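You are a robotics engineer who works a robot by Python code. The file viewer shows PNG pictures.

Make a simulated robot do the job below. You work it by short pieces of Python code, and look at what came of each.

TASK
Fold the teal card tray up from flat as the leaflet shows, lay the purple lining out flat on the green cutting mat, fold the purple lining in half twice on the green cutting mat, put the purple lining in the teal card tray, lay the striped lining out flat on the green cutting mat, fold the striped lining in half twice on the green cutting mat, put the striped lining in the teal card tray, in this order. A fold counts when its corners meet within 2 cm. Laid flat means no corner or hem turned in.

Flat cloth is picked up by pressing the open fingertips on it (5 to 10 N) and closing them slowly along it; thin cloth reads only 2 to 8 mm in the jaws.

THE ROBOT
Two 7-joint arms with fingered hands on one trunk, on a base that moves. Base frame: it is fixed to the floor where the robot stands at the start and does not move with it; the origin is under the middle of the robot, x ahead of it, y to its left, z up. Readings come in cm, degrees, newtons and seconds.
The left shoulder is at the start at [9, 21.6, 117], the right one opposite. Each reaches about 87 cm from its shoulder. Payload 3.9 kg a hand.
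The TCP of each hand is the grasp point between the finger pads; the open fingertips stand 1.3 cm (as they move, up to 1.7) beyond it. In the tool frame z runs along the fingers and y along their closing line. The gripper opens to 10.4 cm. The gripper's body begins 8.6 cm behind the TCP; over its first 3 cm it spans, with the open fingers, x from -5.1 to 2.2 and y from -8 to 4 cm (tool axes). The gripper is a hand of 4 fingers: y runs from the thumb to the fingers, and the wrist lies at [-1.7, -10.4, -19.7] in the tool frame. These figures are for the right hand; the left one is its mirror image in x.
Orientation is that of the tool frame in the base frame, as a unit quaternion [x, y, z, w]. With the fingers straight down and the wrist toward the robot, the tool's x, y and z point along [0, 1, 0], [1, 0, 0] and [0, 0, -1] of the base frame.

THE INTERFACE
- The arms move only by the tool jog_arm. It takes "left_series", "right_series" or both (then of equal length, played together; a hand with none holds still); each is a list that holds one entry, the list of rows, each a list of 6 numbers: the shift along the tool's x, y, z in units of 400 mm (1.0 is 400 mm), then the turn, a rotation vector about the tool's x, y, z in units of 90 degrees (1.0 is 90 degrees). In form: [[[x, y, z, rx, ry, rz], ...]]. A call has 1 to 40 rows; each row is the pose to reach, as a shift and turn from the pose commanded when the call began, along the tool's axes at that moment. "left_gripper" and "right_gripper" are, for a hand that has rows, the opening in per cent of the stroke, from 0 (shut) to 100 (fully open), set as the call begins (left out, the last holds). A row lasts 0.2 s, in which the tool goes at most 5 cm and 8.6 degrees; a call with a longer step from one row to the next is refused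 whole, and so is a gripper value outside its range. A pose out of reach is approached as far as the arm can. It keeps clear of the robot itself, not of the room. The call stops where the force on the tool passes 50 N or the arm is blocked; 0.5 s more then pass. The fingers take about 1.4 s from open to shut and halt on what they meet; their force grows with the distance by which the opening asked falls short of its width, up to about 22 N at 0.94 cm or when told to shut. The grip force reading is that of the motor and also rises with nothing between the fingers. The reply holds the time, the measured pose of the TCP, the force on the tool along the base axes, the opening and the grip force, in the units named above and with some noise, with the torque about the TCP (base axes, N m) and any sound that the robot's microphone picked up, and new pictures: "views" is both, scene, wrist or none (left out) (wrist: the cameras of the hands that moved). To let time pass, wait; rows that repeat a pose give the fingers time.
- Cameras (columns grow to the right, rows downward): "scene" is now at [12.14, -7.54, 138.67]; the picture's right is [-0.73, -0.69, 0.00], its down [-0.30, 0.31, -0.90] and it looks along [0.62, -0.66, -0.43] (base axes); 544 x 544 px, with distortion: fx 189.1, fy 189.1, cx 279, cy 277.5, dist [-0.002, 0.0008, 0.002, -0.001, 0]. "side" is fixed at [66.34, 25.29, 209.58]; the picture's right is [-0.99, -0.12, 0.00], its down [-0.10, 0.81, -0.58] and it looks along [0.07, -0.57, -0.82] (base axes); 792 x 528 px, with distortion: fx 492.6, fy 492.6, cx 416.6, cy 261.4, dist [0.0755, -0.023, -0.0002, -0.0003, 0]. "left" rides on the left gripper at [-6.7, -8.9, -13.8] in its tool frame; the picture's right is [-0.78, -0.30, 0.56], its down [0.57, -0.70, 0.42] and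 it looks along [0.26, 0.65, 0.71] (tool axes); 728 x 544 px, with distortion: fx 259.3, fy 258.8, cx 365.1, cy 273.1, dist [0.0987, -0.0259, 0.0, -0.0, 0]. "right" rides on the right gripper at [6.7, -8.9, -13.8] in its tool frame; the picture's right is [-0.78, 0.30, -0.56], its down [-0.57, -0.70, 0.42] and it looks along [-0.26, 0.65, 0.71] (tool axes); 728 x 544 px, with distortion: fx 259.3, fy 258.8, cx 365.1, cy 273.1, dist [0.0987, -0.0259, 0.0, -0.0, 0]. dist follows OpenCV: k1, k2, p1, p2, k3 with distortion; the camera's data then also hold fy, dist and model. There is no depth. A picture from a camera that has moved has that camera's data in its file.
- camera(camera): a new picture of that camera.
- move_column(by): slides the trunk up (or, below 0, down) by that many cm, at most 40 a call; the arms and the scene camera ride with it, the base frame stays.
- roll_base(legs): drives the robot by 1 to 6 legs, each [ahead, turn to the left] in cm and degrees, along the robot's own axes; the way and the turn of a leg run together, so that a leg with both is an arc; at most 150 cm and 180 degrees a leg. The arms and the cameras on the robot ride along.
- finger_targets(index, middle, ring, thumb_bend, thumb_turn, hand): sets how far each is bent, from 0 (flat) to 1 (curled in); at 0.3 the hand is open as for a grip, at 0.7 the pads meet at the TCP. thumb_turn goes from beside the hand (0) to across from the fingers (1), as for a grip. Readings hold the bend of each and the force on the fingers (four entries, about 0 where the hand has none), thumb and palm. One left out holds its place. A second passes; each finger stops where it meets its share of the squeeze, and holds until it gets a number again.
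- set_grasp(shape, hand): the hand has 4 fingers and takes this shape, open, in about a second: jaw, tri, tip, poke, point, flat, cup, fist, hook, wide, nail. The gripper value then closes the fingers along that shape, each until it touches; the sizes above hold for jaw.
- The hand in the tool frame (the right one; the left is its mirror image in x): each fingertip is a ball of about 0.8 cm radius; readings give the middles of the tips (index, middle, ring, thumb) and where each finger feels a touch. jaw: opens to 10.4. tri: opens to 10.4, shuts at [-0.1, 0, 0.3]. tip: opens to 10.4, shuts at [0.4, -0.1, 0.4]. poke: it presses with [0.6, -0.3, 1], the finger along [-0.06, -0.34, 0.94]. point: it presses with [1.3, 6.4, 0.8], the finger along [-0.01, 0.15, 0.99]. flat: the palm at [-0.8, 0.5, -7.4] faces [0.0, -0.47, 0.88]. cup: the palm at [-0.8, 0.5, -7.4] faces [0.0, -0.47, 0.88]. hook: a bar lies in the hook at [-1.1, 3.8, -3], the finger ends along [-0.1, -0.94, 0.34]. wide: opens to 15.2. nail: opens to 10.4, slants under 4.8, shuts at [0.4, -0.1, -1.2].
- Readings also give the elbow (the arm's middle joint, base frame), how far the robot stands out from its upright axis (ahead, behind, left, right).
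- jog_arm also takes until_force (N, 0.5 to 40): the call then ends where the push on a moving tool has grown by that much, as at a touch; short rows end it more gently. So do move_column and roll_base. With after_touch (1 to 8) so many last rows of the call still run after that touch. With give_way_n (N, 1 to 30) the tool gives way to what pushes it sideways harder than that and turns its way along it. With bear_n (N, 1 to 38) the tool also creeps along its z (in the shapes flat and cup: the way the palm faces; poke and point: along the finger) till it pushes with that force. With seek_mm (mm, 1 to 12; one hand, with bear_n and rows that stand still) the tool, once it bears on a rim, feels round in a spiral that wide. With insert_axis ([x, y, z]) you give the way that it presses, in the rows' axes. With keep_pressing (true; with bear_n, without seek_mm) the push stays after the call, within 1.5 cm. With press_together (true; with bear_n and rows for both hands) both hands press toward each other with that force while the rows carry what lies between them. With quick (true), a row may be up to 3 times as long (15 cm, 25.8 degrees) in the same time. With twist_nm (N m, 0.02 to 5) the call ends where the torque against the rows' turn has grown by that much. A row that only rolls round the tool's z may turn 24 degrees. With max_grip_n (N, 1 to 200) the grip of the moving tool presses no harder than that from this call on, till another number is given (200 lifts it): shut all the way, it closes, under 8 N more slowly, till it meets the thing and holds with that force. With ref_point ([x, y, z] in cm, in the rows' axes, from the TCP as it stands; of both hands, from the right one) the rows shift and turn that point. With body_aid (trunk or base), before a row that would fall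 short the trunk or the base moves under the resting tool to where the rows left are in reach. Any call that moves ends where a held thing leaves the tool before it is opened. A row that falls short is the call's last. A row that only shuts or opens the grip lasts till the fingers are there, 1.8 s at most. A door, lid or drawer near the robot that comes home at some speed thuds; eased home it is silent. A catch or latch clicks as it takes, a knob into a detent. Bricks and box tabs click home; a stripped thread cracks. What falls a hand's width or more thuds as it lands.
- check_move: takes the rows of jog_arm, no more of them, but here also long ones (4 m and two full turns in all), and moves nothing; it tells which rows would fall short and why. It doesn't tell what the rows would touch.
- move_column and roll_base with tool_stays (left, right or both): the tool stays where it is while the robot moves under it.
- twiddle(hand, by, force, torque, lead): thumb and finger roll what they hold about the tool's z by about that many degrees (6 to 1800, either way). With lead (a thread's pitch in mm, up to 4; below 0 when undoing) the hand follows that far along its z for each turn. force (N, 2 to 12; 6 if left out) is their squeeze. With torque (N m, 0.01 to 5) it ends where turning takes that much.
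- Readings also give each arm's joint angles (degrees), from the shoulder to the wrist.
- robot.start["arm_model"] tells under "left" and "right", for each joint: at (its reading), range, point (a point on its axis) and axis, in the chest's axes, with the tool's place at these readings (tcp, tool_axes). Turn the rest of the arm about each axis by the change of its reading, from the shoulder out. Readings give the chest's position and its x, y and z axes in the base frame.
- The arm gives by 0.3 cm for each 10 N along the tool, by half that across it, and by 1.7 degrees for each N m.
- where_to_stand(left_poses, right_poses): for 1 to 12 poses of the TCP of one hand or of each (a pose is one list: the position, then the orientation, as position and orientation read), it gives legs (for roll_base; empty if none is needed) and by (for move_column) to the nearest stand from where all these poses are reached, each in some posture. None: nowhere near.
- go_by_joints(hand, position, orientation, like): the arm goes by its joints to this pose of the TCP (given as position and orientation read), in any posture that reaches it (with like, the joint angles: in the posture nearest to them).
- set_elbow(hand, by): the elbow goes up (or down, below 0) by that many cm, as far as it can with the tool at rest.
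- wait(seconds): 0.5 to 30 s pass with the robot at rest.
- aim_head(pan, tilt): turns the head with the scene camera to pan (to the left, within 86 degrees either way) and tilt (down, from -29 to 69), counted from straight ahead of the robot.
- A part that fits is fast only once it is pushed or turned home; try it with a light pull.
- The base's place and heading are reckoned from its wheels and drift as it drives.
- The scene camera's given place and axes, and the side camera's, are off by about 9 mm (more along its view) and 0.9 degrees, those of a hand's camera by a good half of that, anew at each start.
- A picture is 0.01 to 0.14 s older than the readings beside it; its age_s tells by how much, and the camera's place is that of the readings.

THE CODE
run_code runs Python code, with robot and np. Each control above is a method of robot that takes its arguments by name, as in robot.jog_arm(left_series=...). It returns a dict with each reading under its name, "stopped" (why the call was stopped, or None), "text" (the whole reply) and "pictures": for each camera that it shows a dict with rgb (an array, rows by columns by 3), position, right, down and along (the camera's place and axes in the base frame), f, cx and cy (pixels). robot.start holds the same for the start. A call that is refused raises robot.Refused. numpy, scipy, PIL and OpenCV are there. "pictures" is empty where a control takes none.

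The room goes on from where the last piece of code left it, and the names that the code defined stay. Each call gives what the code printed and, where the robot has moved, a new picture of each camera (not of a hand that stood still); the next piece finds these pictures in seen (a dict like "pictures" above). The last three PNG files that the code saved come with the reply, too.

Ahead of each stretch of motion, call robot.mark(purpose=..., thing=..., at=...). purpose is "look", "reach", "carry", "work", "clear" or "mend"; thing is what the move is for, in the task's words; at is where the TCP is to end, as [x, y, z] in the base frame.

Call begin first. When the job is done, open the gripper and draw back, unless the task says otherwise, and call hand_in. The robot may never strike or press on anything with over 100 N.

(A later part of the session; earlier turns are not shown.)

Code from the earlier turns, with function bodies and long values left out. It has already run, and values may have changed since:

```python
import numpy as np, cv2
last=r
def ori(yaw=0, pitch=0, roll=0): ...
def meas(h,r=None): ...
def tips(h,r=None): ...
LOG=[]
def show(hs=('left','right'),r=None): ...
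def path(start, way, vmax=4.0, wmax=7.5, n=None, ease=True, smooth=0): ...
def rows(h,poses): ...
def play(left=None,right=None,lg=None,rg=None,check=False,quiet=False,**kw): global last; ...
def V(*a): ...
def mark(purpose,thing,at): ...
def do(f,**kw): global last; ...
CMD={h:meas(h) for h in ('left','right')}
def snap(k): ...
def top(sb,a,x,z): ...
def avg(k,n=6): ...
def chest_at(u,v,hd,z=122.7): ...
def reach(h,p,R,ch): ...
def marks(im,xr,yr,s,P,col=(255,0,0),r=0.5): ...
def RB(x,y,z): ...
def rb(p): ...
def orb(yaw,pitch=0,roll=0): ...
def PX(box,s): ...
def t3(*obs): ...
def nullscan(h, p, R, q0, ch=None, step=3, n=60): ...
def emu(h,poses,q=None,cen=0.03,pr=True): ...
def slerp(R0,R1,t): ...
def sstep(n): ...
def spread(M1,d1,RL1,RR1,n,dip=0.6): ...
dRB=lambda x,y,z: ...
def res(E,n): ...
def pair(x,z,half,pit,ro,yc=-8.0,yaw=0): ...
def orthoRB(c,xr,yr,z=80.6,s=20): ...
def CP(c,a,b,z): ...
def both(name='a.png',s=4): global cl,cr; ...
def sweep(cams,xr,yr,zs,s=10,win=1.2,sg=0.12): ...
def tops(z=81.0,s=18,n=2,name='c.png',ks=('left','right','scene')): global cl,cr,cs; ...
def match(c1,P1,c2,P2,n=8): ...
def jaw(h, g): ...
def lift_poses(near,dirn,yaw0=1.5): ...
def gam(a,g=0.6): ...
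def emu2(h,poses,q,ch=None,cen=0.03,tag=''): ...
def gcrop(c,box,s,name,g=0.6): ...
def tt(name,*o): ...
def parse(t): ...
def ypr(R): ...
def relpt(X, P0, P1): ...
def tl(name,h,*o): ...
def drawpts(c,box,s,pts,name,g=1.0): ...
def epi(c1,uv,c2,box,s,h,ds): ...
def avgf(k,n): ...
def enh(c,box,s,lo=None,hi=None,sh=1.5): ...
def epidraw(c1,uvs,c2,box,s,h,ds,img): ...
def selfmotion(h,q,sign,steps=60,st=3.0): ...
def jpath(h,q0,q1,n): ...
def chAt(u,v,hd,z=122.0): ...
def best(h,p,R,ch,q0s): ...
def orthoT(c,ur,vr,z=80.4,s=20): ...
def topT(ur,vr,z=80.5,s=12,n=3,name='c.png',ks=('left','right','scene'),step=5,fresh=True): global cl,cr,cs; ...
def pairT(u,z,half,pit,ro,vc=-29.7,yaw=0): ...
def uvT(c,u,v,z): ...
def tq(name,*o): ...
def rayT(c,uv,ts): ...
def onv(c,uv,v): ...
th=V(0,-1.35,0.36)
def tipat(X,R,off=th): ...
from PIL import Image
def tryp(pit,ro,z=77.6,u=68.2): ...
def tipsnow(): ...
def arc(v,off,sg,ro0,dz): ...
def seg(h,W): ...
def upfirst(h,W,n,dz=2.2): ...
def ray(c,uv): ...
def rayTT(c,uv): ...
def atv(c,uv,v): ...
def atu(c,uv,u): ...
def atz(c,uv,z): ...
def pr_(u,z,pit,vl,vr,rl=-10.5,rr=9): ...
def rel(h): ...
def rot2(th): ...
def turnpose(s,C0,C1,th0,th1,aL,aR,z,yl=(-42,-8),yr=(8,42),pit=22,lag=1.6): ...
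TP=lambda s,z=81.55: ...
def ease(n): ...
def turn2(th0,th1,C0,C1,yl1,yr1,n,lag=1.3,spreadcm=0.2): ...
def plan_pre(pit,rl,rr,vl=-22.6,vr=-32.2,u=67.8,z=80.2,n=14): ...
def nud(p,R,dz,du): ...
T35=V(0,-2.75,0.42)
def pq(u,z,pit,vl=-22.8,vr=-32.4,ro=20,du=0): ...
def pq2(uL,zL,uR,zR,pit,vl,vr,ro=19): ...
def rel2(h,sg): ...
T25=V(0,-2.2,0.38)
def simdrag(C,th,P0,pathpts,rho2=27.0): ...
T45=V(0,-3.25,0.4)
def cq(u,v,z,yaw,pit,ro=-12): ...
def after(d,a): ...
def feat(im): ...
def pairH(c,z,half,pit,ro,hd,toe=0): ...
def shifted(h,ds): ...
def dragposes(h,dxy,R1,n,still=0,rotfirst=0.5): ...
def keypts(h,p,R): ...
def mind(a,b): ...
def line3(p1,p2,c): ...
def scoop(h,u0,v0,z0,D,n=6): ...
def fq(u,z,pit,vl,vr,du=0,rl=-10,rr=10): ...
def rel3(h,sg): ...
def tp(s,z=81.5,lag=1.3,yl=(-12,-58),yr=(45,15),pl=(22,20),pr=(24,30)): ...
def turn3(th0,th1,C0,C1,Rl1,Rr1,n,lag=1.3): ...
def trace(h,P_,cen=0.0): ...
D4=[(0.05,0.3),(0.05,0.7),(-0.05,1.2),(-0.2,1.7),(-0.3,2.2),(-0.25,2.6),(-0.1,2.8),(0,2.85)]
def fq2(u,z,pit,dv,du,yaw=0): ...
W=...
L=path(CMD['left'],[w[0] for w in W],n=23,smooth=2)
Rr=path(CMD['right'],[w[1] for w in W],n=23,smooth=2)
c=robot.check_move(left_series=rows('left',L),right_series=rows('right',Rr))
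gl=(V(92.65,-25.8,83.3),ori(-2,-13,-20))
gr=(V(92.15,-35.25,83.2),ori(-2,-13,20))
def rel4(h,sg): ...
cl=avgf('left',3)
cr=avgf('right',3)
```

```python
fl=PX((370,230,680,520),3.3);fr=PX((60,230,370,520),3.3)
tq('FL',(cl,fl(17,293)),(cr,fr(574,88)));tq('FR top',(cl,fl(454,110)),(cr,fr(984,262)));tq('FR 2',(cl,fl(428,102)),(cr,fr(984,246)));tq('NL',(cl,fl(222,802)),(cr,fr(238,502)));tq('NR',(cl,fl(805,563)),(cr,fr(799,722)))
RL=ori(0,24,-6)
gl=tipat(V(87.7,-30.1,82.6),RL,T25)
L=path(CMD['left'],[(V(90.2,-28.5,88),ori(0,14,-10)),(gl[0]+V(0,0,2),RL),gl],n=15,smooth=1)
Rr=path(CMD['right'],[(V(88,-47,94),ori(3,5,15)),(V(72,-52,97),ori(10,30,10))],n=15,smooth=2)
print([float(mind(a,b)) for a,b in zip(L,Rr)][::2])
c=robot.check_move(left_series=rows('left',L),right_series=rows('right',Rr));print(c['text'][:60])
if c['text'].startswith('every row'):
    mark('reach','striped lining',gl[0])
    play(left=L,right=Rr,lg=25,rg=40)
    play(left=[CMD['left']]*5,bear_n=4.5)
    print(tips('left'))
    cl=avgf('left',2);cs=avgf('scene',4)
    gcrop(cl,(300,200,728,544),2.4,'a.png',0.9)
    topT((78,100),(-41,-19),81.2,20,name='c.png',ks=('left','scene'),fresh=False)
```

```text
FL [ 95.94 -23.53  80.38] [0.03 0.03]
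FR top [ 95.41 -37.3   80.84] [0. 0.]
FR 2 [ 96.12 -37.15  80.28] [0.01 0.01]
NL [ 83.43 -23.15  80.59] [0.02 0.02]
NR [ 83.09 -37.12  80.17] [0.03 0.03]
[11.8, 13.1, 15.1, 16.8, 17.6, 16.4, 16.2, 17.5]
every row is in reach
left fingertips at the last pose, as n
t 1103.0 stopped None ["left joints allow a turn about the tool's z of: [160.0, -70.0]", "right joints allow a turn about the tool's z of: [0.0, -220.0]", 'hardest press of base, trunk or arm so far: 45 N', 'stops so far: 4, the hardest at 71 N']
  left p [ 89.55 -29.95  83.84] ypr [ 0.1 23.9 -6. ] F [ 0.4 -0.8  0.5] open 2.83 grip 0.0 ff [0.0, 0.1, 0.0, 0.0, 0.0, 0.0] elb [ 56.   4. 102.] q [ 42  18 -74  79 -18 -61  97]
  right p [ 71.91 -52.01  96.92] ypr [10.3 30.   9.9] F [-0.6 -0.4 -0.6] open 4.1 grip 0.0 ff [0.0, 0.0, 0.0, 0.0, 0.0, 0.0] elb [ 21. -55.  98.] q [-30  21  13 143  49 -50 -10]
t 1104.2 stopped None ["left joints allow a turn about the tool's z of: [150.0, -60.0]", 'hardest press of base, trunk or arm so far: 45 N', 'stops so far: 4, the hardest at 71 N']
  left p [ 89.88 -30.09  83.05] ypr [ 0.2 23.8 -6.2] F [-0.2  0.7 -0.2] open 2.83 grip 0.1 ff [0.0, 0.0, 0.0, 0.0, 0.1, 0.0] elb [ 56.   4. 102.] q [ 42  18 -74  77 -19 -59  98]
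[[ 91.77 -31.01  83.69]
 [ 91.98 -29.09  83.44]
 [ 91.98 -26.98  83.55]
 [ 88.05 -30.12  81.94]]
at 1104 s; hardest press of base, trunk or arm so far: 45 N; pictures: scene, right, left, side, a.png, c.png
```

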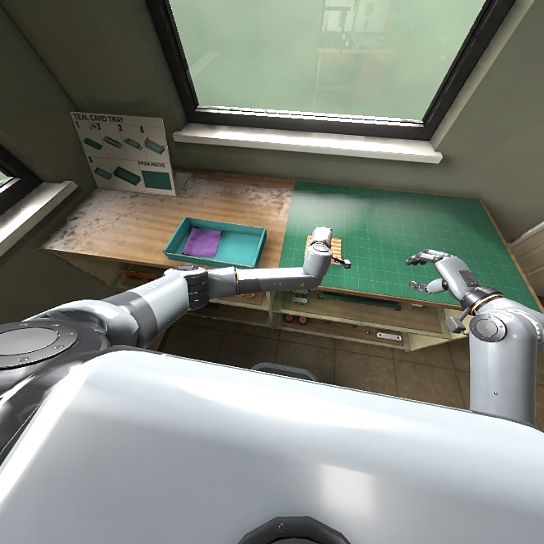

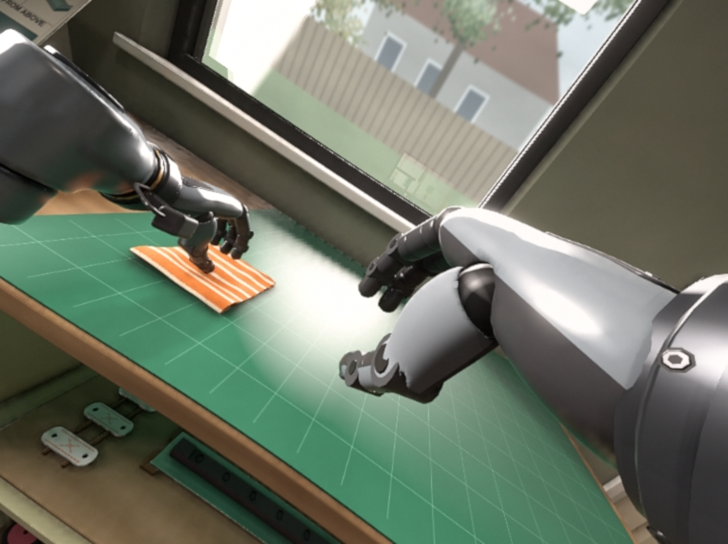

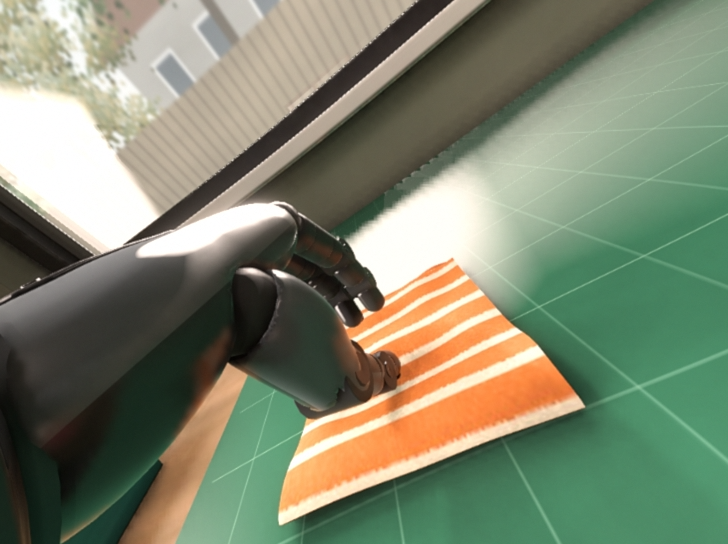

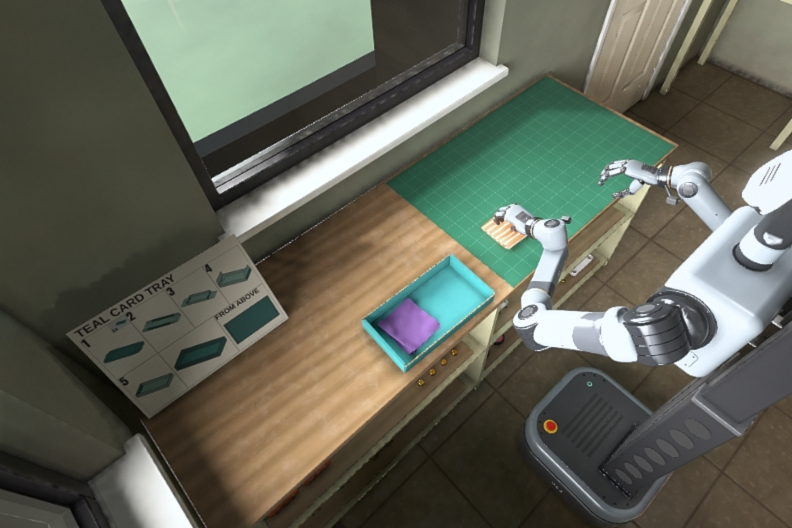

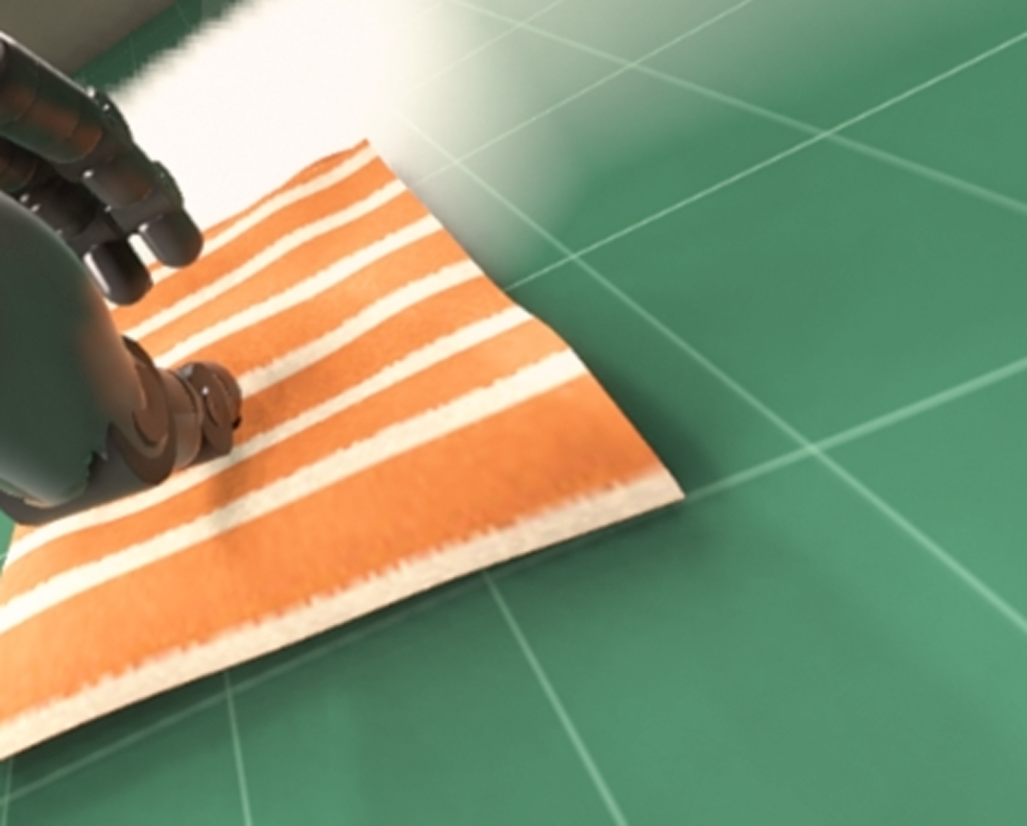

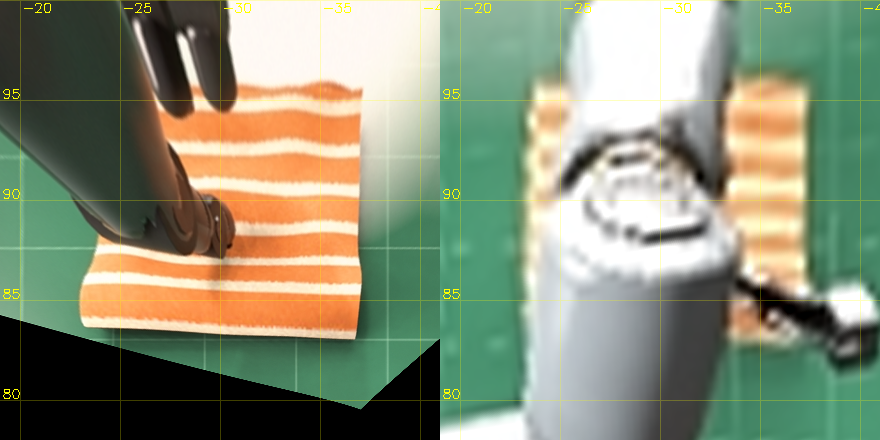

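```python
import inspect
print(D4)
show()
print(CMD['left'][0], ypr(CMD['left'][1]))
```

```text
[(0.05, 0.3), (0.05, 0.7), (-0.05, 1.2), (-0.2, 1.7), (-0.3, 2.2), (-0.25, 2.6), (-0.1, 2.8), (0, 2.85)]
t 1104.2 stopped None ["left joints allow a turn about the tool's z of: [150.0, -60.0]", 'hardest press of base, trunk or arm so far: 45 N', 'stops so far: 4, the hardest at 71 N']
  left p [ 89.88 -30.09  83.05] ypr [ 0.2 23.8 -6.2] F [-0.2  0.7 -0.2] open 2.83 grip 0.1 ff [0.0, 0.0, 0.0, 0.0, 0.1, 0.0] elb [ 56.   4. 102.] q [ 42  18 -74  77 -19 -59  98]
  right p [ 71.93 -52.    96.89] ypr [10.3 29.9 10. ] F [ 0.6  0.1 -0.1] open 4.1 grip 0.0 ff [0.0, 0.0, 0.1, 0.0, 0.0, 0.1] elb [ 21. -55.  98.] q [-30  21  13 143  49 -50 -10]
[ 89.88 -30.1   83.05] [ 0.16 23.81 -6.16]
at 1104 s; hardest press of base, trunk or arm so far: 45 N; pictures: none, as the robot has not moved
```

```python
topT((66,102),(-46,-10),z=81.0,s=14,name='c.png',ks=('left','right','scene'))
c=avgf('scene',3);Image.fromarray(c['rgb']).resize((1088,1088),Image.LANCZOS).save('s.png')
print(tips('left'))
```

```text
[[ 91.77 -31.01  83.69]
 [ 91.98 -29.09  83.44]
 [ 91.98 -26.98  83.55]
 [ 88.05 -30.12  81.94]]
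at 1104 s; hardest press of base, trunk or arm so far: 45 N; pictures: c.png, s.png
```

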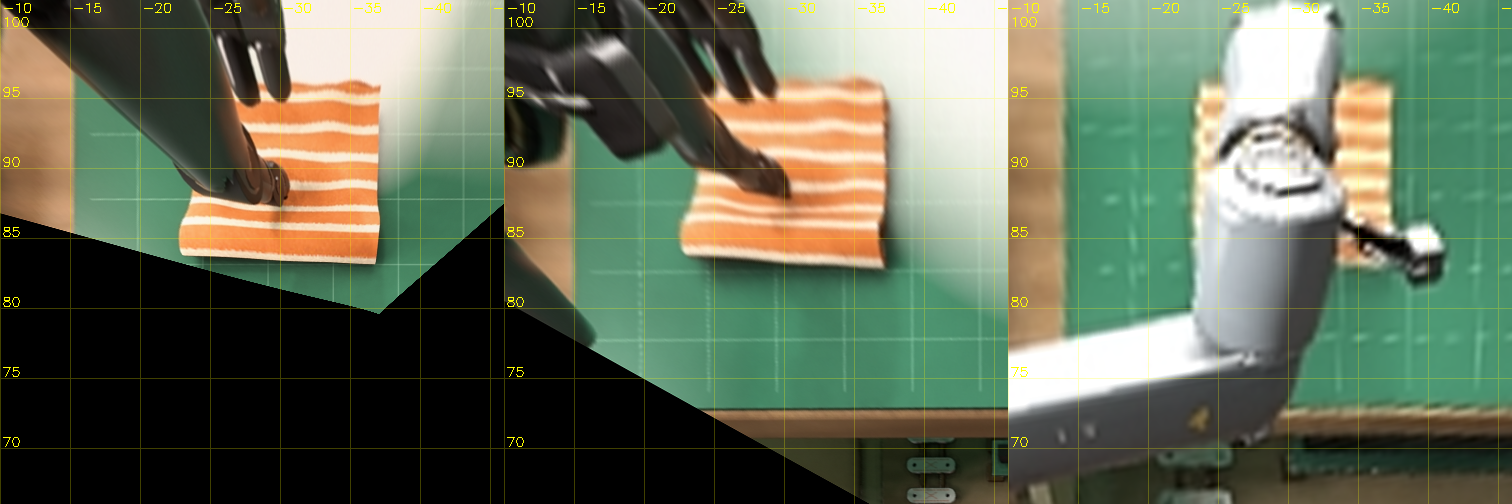

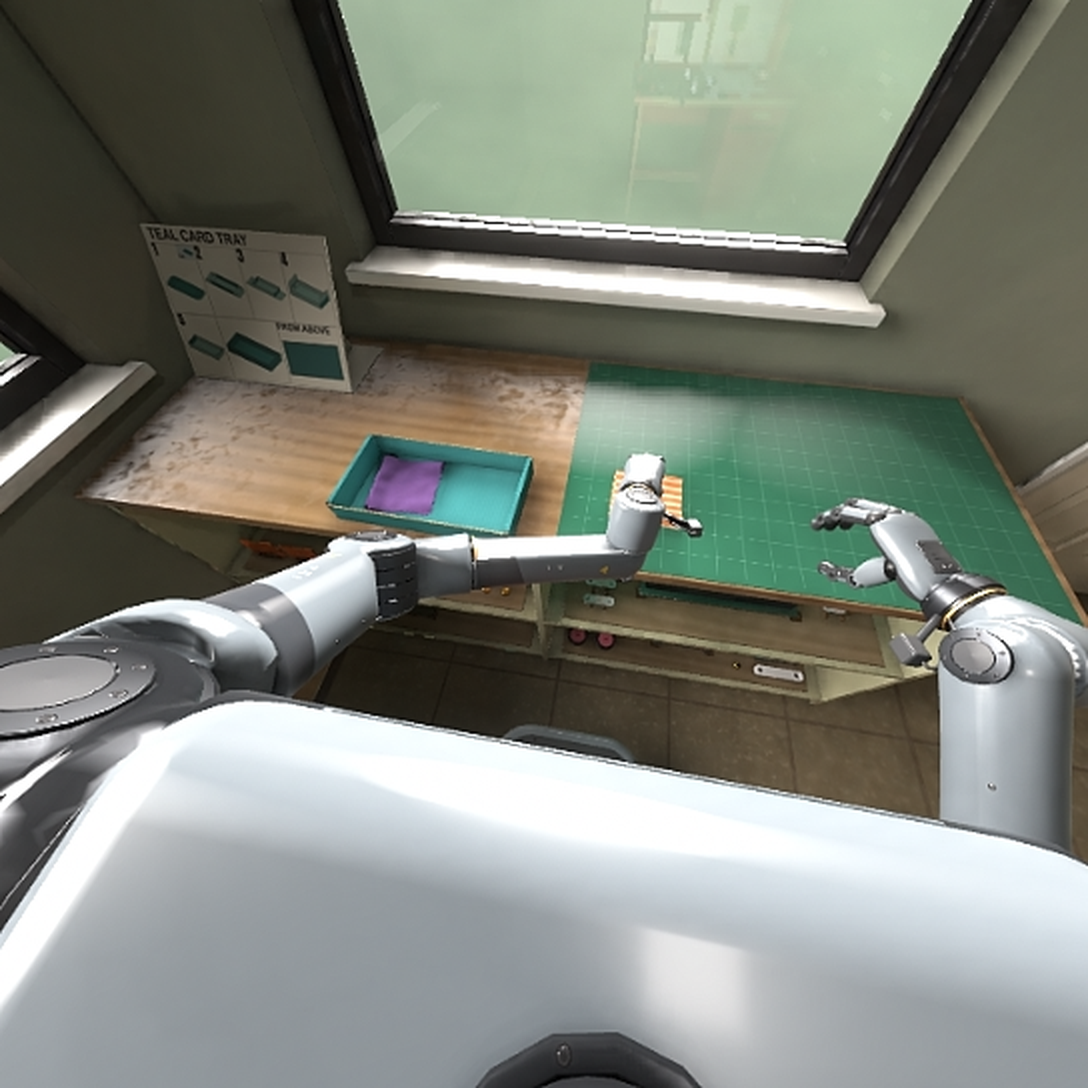

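```python
W=dragposes('left',(-12.3,0),CMD['left'][1],16)
c=play(left=W,check=True)
try:
    print(emu2('left',W,np.array(last['left_joint angles'])))
except Exception as e: print(e)
```

```text
every row is in reach
left fingertips at the last pose, as now bent (base frame): [[41.0, -75.0, 83.7], [42.3, -73.5, 83.4], [43.6, -71.9, 83.6], [38.6, -71.8, 81.9]]
 left end [ 24.  19. -72.  96. -34. -70.  92.] maxstep 2 err 0.0 margin 40 elb [48.  6. 97.]
[ 23.67  18.63 -72.31  95.99 -33.54 -70.14  91.57]
at 1104 s; hardest press of base, trunk or arm so far: 45 N; pictures: scene, side
```

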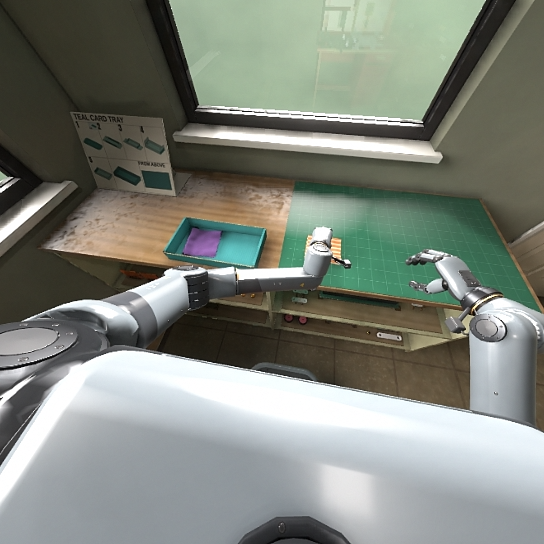

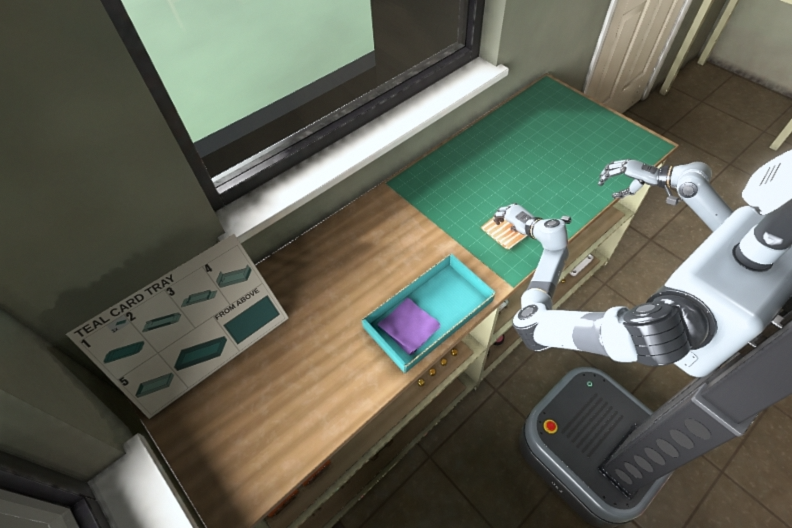

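```python
p,R=CMD['left']
mark('work','striped lining',p+V(-12.3,0,0))
W=dragposes('left',(-8.5,0),R,12,still=5)
r=play(left=W,bear_n=4.5)
print(tips('left'))
topT((62,98),(-46,-10),z=81.0,s=14,name='c.png',ks=('left','right','scene'))
```

```text
t 1108.1 stopped None ["left joints allow a turn about the tool's z of: [220.0, -60.0]", 'hardest press of base, trunk or arm so far: 45 N', 'stops so far: 4, the hardest at 71 N']
  left p [ 82.15 -30.45  82.44] ypr [ 0.4 24.1 -6.4] F [ 4.8 -0.8 17.3] open 2.7 grip 0.0 ff [0.0, 0.0, 0.0, 0.1, 0.0, 0.1] elb [ 52.   5. 100.] q [ 34  20 -76  89 -26 -67  98]
[[ 84.08 -31.38  82.99]
 [ 84.24 -29.44  82.83]
 [ 84.24 -27.34  82.94]
 [ 80.38 -30.51  81.33]]
at 1108 s; hardest press of base, trunk or arm so far: 45 N; pictures: scene, left, side, c.png
```

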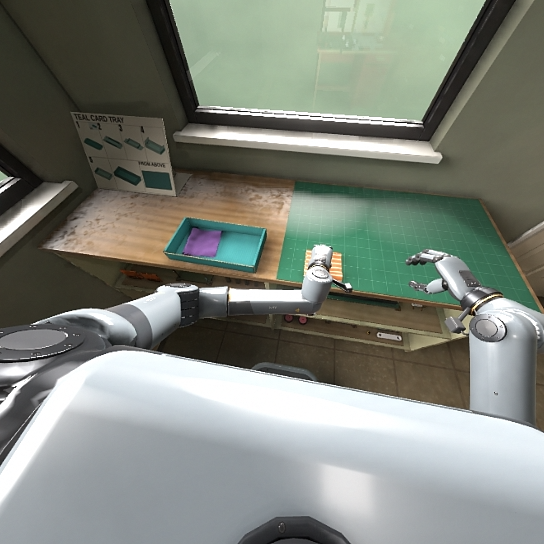

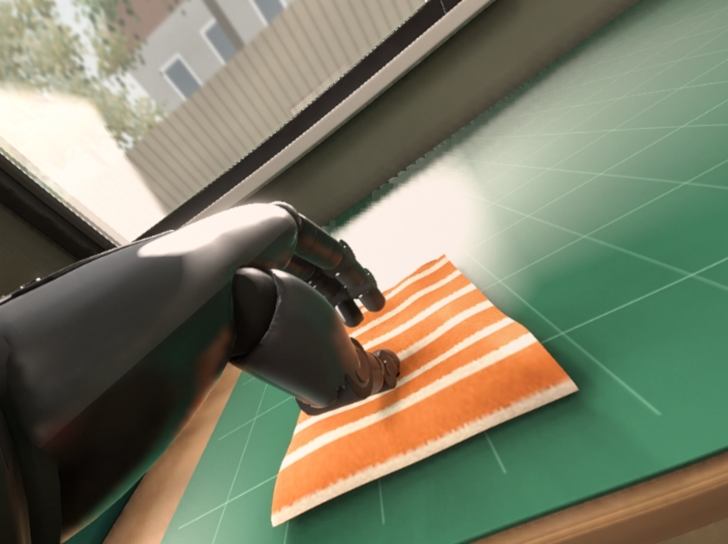

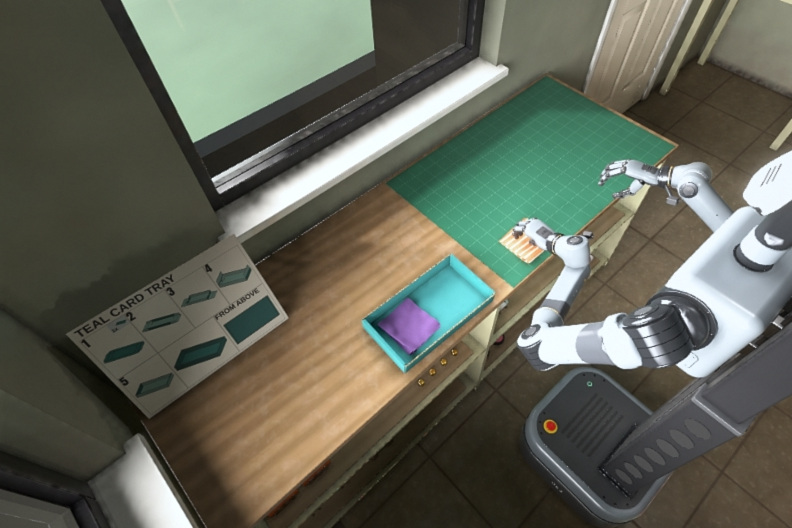

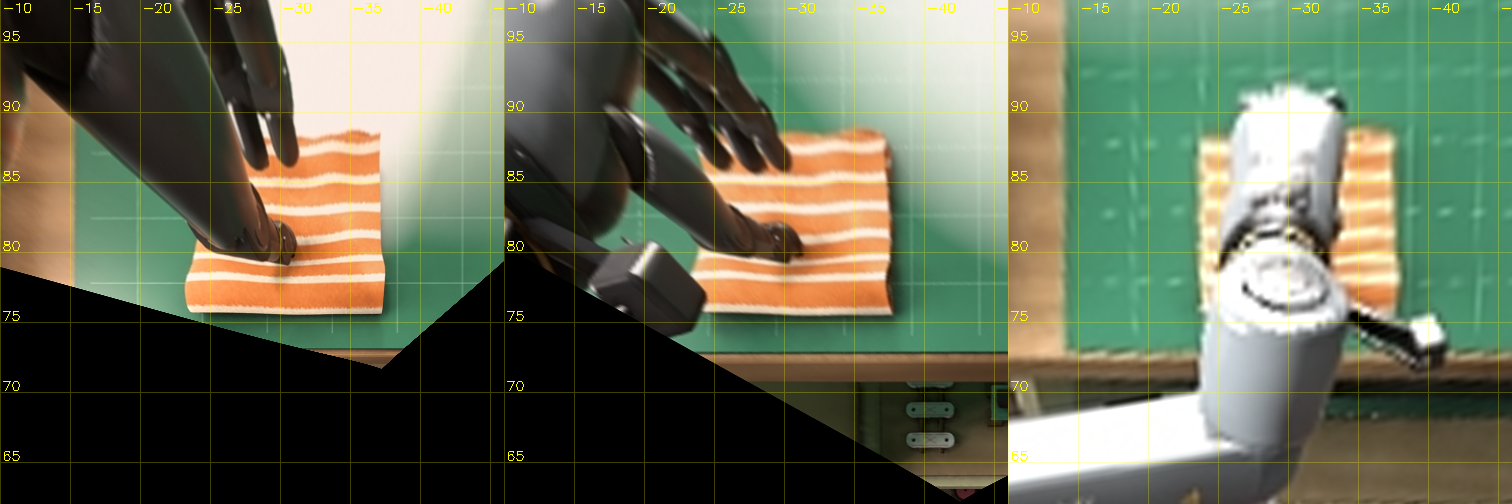

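```python
p,R=CMD['left']; pm,_=meas('left'); print(p,pm)
W=dragposes('left',(-(4.6-(pm[0]-p[0])),0),R,8)
r=play(left=W,bear_n=4.0)
print(tips('left'))
topT((62,98),(-46,-10),z=81.0,s=14,name='c.png',ks=('left','right','scene'))
```

```text
[ 82.16 -30.46  81.99] [ 82.15 -30.45  82.44]
t 1110.2 stopped None ["left joints allow a turn about the tool's z of: [200.0, -50.0]", 'hardest press of base, trunk or arm so far: 45 N', 'stops so far: 4, the hardest at 71 N']
  left p [ 77.27 -30.28  82.69] ypr [ 0.4 24.  -6.3] F [ 2.4  0.1 10.1] open 2.79 grip 0.0 ff [0.1, 0.0, 0.1, 0.0, 0.0, 0.1] elb [50.  7. 98.] q [ 29  21 -78  96 -30 -73  97]
[[ 79.21 -31.2   83.24]
 [ 79.37 -29.27  83.08]
 [ 79.36 -27.16  83.19]
 [ 75.26 -30.33  81.48]]
at 1110 s; hardest press of base, trunk or arm so far: 45 N; pictures: scene, left, side, c.png
```

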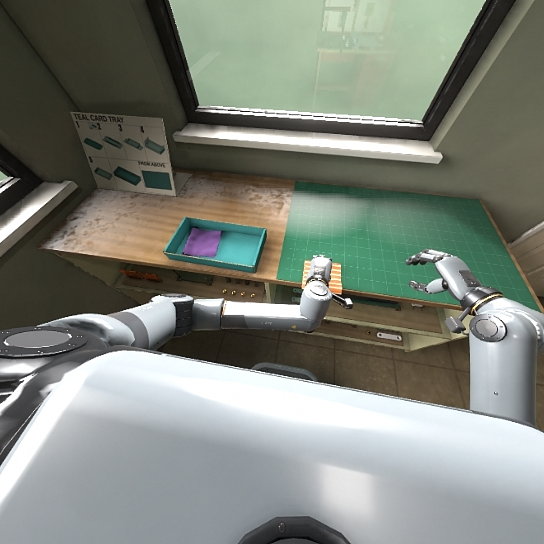

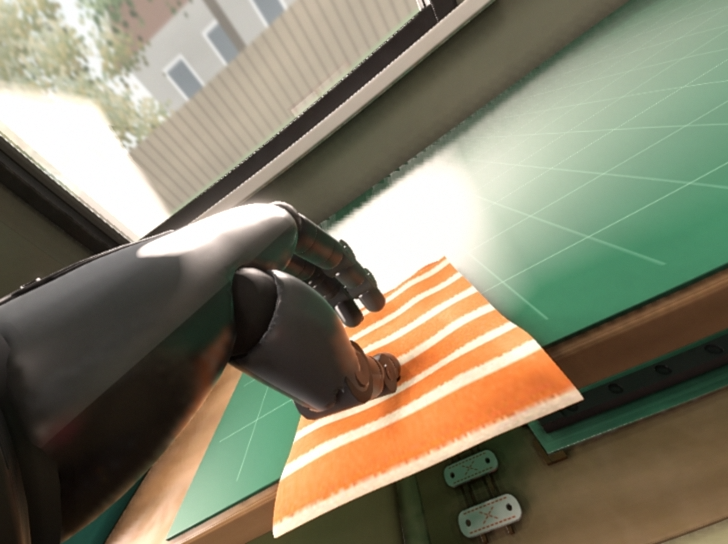

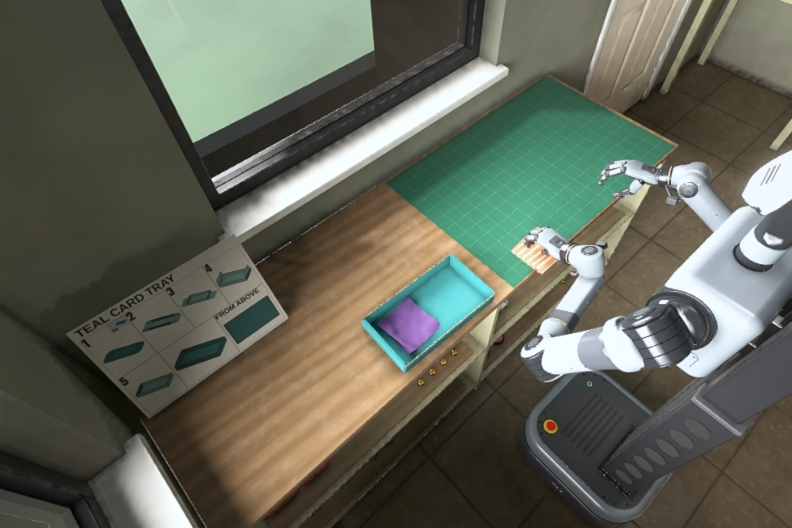

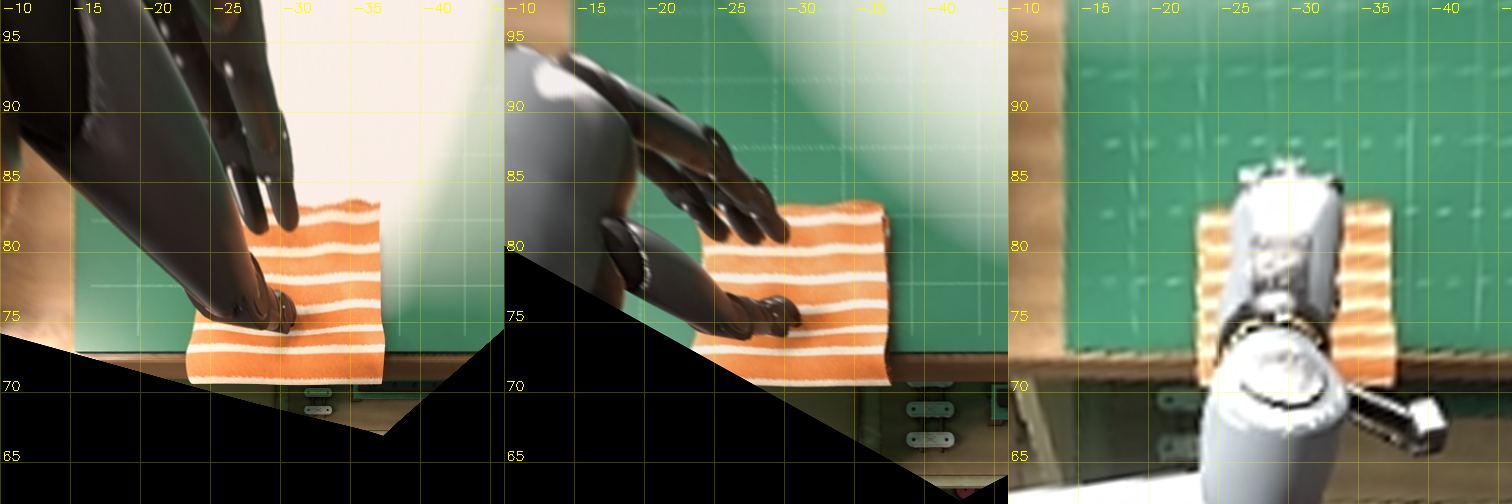

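```python
Rg=ori(0,67.5,-12)
pre=tipat((67.8,-30.2,77.3),Rg,T45 if False else th)
print('T25',T25,'T35',T35,'T45',T45,'th',th)
mark('reach','striped lining',(70.5,-30.2,80))
r=play(left=shifted('left',[(0.12,0,0.4),(0.22,0,1.1),(0.22,0,2.2),(0.1,0,3.0)]))
print(tips('left'))
topT((62,98),(-46,-10),z=81.0,s=14,name='c.png',ks=('left','right','scene'))
```

```text
T25 [ 0.   -2.2   0.38] T35 [ 0.   -2.75  0.42] T45 [ 0.   -3.25  0.4 ] th [ 0.   -1.35  0.36]
t 1111.5 stopped None ["left joints allow a turn about the tool's z of: [190.0, -50.0]", 'hardest press of base, trunk or arm so far: 45 N', 'stops so far: 4, the hardest at 71 N']
  left p [ 77.31 -30.22  85.06] ypr [ 0.2 23.7 -6. ] F [0.8 0.  0.1] open 2.64 grip 0.1 ff [0.0, 0.0, 0.0, 0.0, 0.0, 0.0] elb [50.  7. 99.] q [ 29  21 -76 100 -29 -75  94]
[[ 79.25 -31.15  85.59]
 [ 79.4  -29.21  85.45]
 [ 79.4  -27.11  85.56]
 [ 75.42 -30.27  83.82]]
at 1111 s; hardest press of base, trunk or arm so far: 45 N; pictures: scene, left, side, c.png
```

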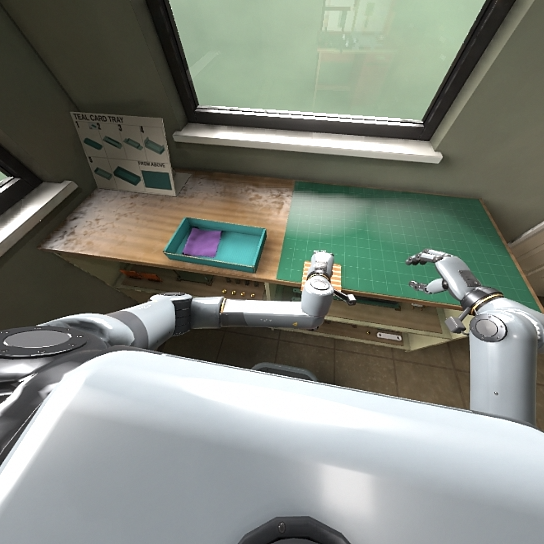

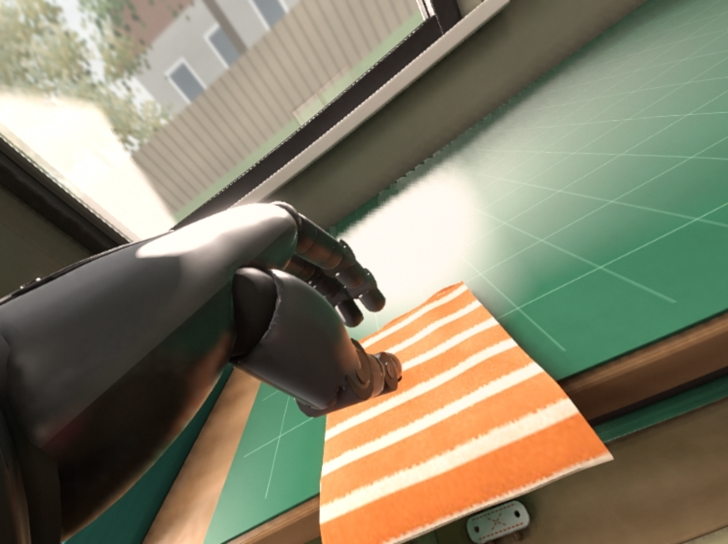

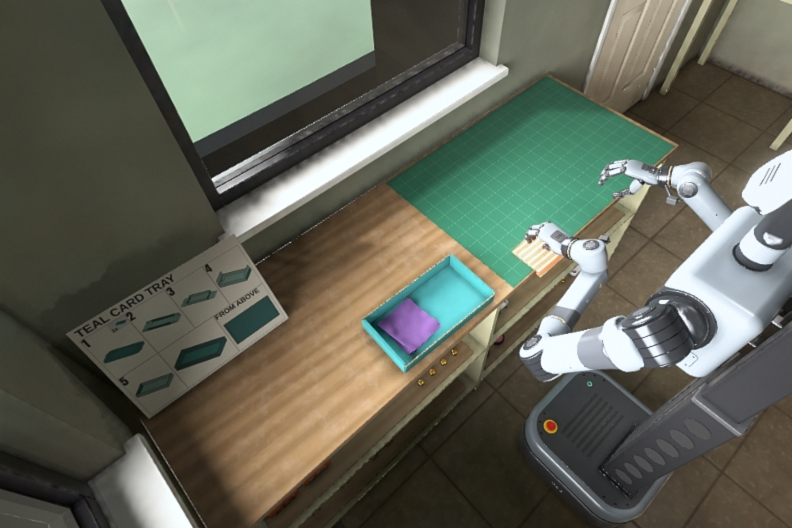

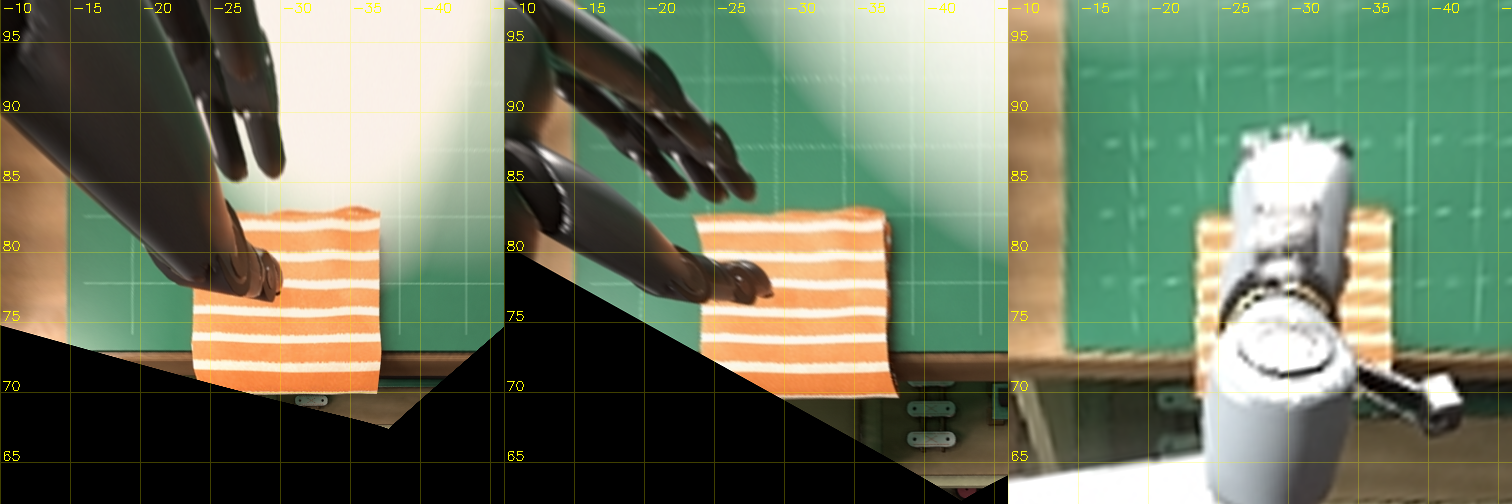

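```python
Rg=ori(0,67.5,-12)
way=[tipat((70.5,-30.2,84.2),ori(0,36,-8),T35),tipat((66.6,-30.2,82.5),ori(0,52,-10),T45),tipat((66.4,-30.2,79.0),ori(0,63,-11.5),T45),tipat((67.6,-30.2,77.2),Rg,T45)]
Wpre=path(CMD['left'],way,smooth=1,wmax=6.0)
print(len(Wpre))
for p,R in Wpre: print((p+R@T45).round(1),p.round(1),ypr(R).round(0))
q=emu2('left',Wpre,np.array(last['left_joint angles']))
c=play(left=Wpre,check=True)
# old purple carry from log
import re
for i,t in enumerate(LOG):
    pass
print(len(LOG))
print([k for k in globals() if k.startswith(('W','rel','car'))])
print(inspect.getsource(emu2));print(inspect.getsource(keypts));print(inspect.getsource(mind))
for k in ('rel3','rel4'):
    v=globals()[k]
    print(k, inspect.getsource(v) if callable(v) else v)
```

```text
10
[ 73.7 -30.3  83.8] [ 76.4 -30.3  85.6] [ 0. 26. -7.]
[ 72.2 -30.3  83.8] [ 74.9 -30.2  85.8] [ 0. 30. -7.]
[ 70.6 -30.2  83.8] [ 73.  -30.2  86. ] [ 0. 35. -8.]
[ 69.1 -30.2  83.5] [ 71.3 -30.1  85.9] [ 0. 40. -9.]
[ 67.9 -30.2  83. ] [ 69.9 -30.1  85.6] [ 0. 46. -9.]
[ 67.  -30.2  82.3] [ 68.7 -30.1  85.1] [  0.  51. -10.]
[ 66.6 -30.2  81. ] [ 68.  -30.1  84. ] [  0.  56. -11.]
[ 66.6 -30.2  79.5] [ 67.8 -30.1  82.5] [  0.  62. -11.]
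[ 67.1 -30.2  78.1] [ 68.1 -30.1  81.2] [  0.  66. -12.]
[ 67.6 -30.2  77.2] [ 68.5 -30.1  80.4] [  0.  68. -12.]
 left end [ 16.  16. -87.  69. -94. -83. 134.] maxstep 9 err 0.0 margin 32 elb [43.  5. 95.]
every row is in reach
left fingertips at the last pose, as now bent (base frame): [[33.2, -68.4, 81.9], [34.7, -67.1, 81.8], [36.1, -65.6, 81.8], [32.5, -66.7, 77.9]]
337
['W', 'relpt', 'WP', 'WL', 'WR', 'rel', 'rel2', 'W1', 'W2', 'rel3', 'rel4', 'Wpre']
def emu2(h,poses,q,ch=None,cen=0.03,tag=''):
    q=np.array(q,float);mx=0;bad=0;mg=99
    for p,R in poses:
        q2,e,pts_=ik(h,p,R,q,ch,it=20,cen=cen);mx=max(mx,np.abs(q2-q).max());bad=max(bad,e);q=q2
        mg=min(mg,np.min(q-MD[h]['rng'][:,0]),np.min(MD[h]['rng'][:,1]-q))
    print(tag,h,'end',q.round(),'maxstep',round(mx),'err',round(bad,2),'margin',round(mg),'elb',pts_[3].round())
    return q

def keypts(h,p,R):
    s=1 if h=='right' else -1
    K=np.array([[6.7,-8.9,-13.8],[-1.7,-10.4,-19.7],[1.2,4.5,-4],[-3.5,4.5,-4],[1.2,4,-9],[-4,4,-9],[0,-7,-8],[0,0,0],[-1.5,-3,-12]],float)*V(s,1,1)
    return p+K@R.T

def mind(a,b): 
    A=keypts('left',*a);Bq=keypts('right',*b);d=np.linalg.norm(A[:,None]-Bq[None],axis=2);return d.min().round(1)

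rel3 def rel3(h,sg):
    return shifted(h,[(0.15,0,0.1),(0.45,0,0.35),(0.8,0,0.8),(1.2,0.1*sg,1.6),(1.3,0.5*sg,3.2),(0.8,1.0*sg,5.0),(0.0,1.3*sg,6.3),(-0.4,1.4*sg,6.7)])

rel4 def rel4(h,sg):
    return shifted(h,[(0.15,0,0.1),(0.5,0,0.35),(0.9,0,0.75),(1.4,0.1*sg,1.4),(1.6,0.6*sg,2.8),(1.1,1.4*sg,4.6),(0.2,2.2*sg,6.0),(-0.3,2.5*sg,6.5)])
at 1111 s; hardest press of base, trunk or arm so far: 45 N; pictures: scene, side
```

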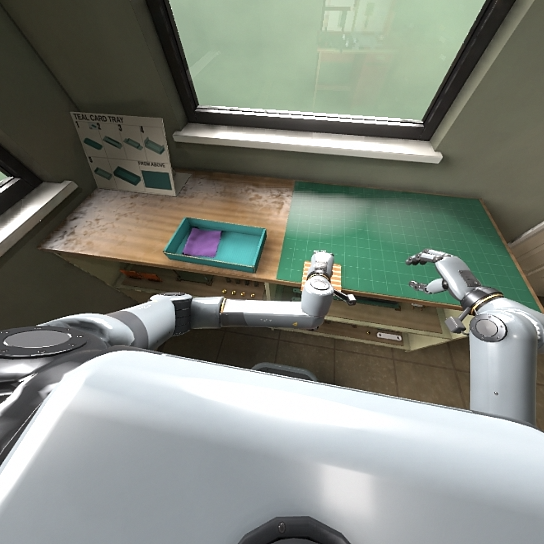

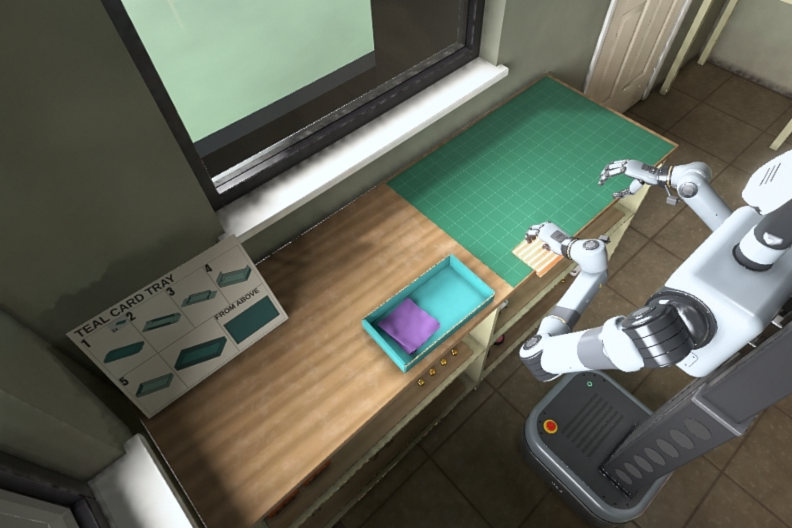

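```python
Wpre=path(CMD['left'],way,smooth=1,n=12)
r=play(left=Wpre,lg=45)
print(tips('left'))
cl=avgf('left',3);cr=avgf('right',3)
Image.fromarray(cl['rgb']).resize((1456,1088),Image.LANCZOS).save('l.png')
Image.fromarray(cr['rgb']).resize((1456,1088),Image.LANCZOS).save('r.png')
```

```text
t 1114.3 stopped None ["left joints allow a turn about the tool's z of: [200.0, -60.0]", 'hardest press of base, trunk or arm so far: 45 N', 'stops so far: 4, the hardest at 71 N']
  left p [ 68.54 -29.99  80.11] ypr [  0.6  67.3 -12. ] F [0.4 0.3 0.5] open 4.52 grip 0.0 ff [0.1, 0.0, 0.0, 0.0, 0.0, 0.1] elb [47.  4. 96.] q [ 24  16 -97  69 -82 -90 134]
[[ 69.91 -31.13  82.89]
 [ 70.27 -28.94  82.77]
 [ 70.33 -26.8   82.75]
 [ 67.55 -30.04  77.07]]
at 1114 s; hardest press of base, trunk or arm so far: 45 N; pictures: scene, left, side, l.png, r.png
```

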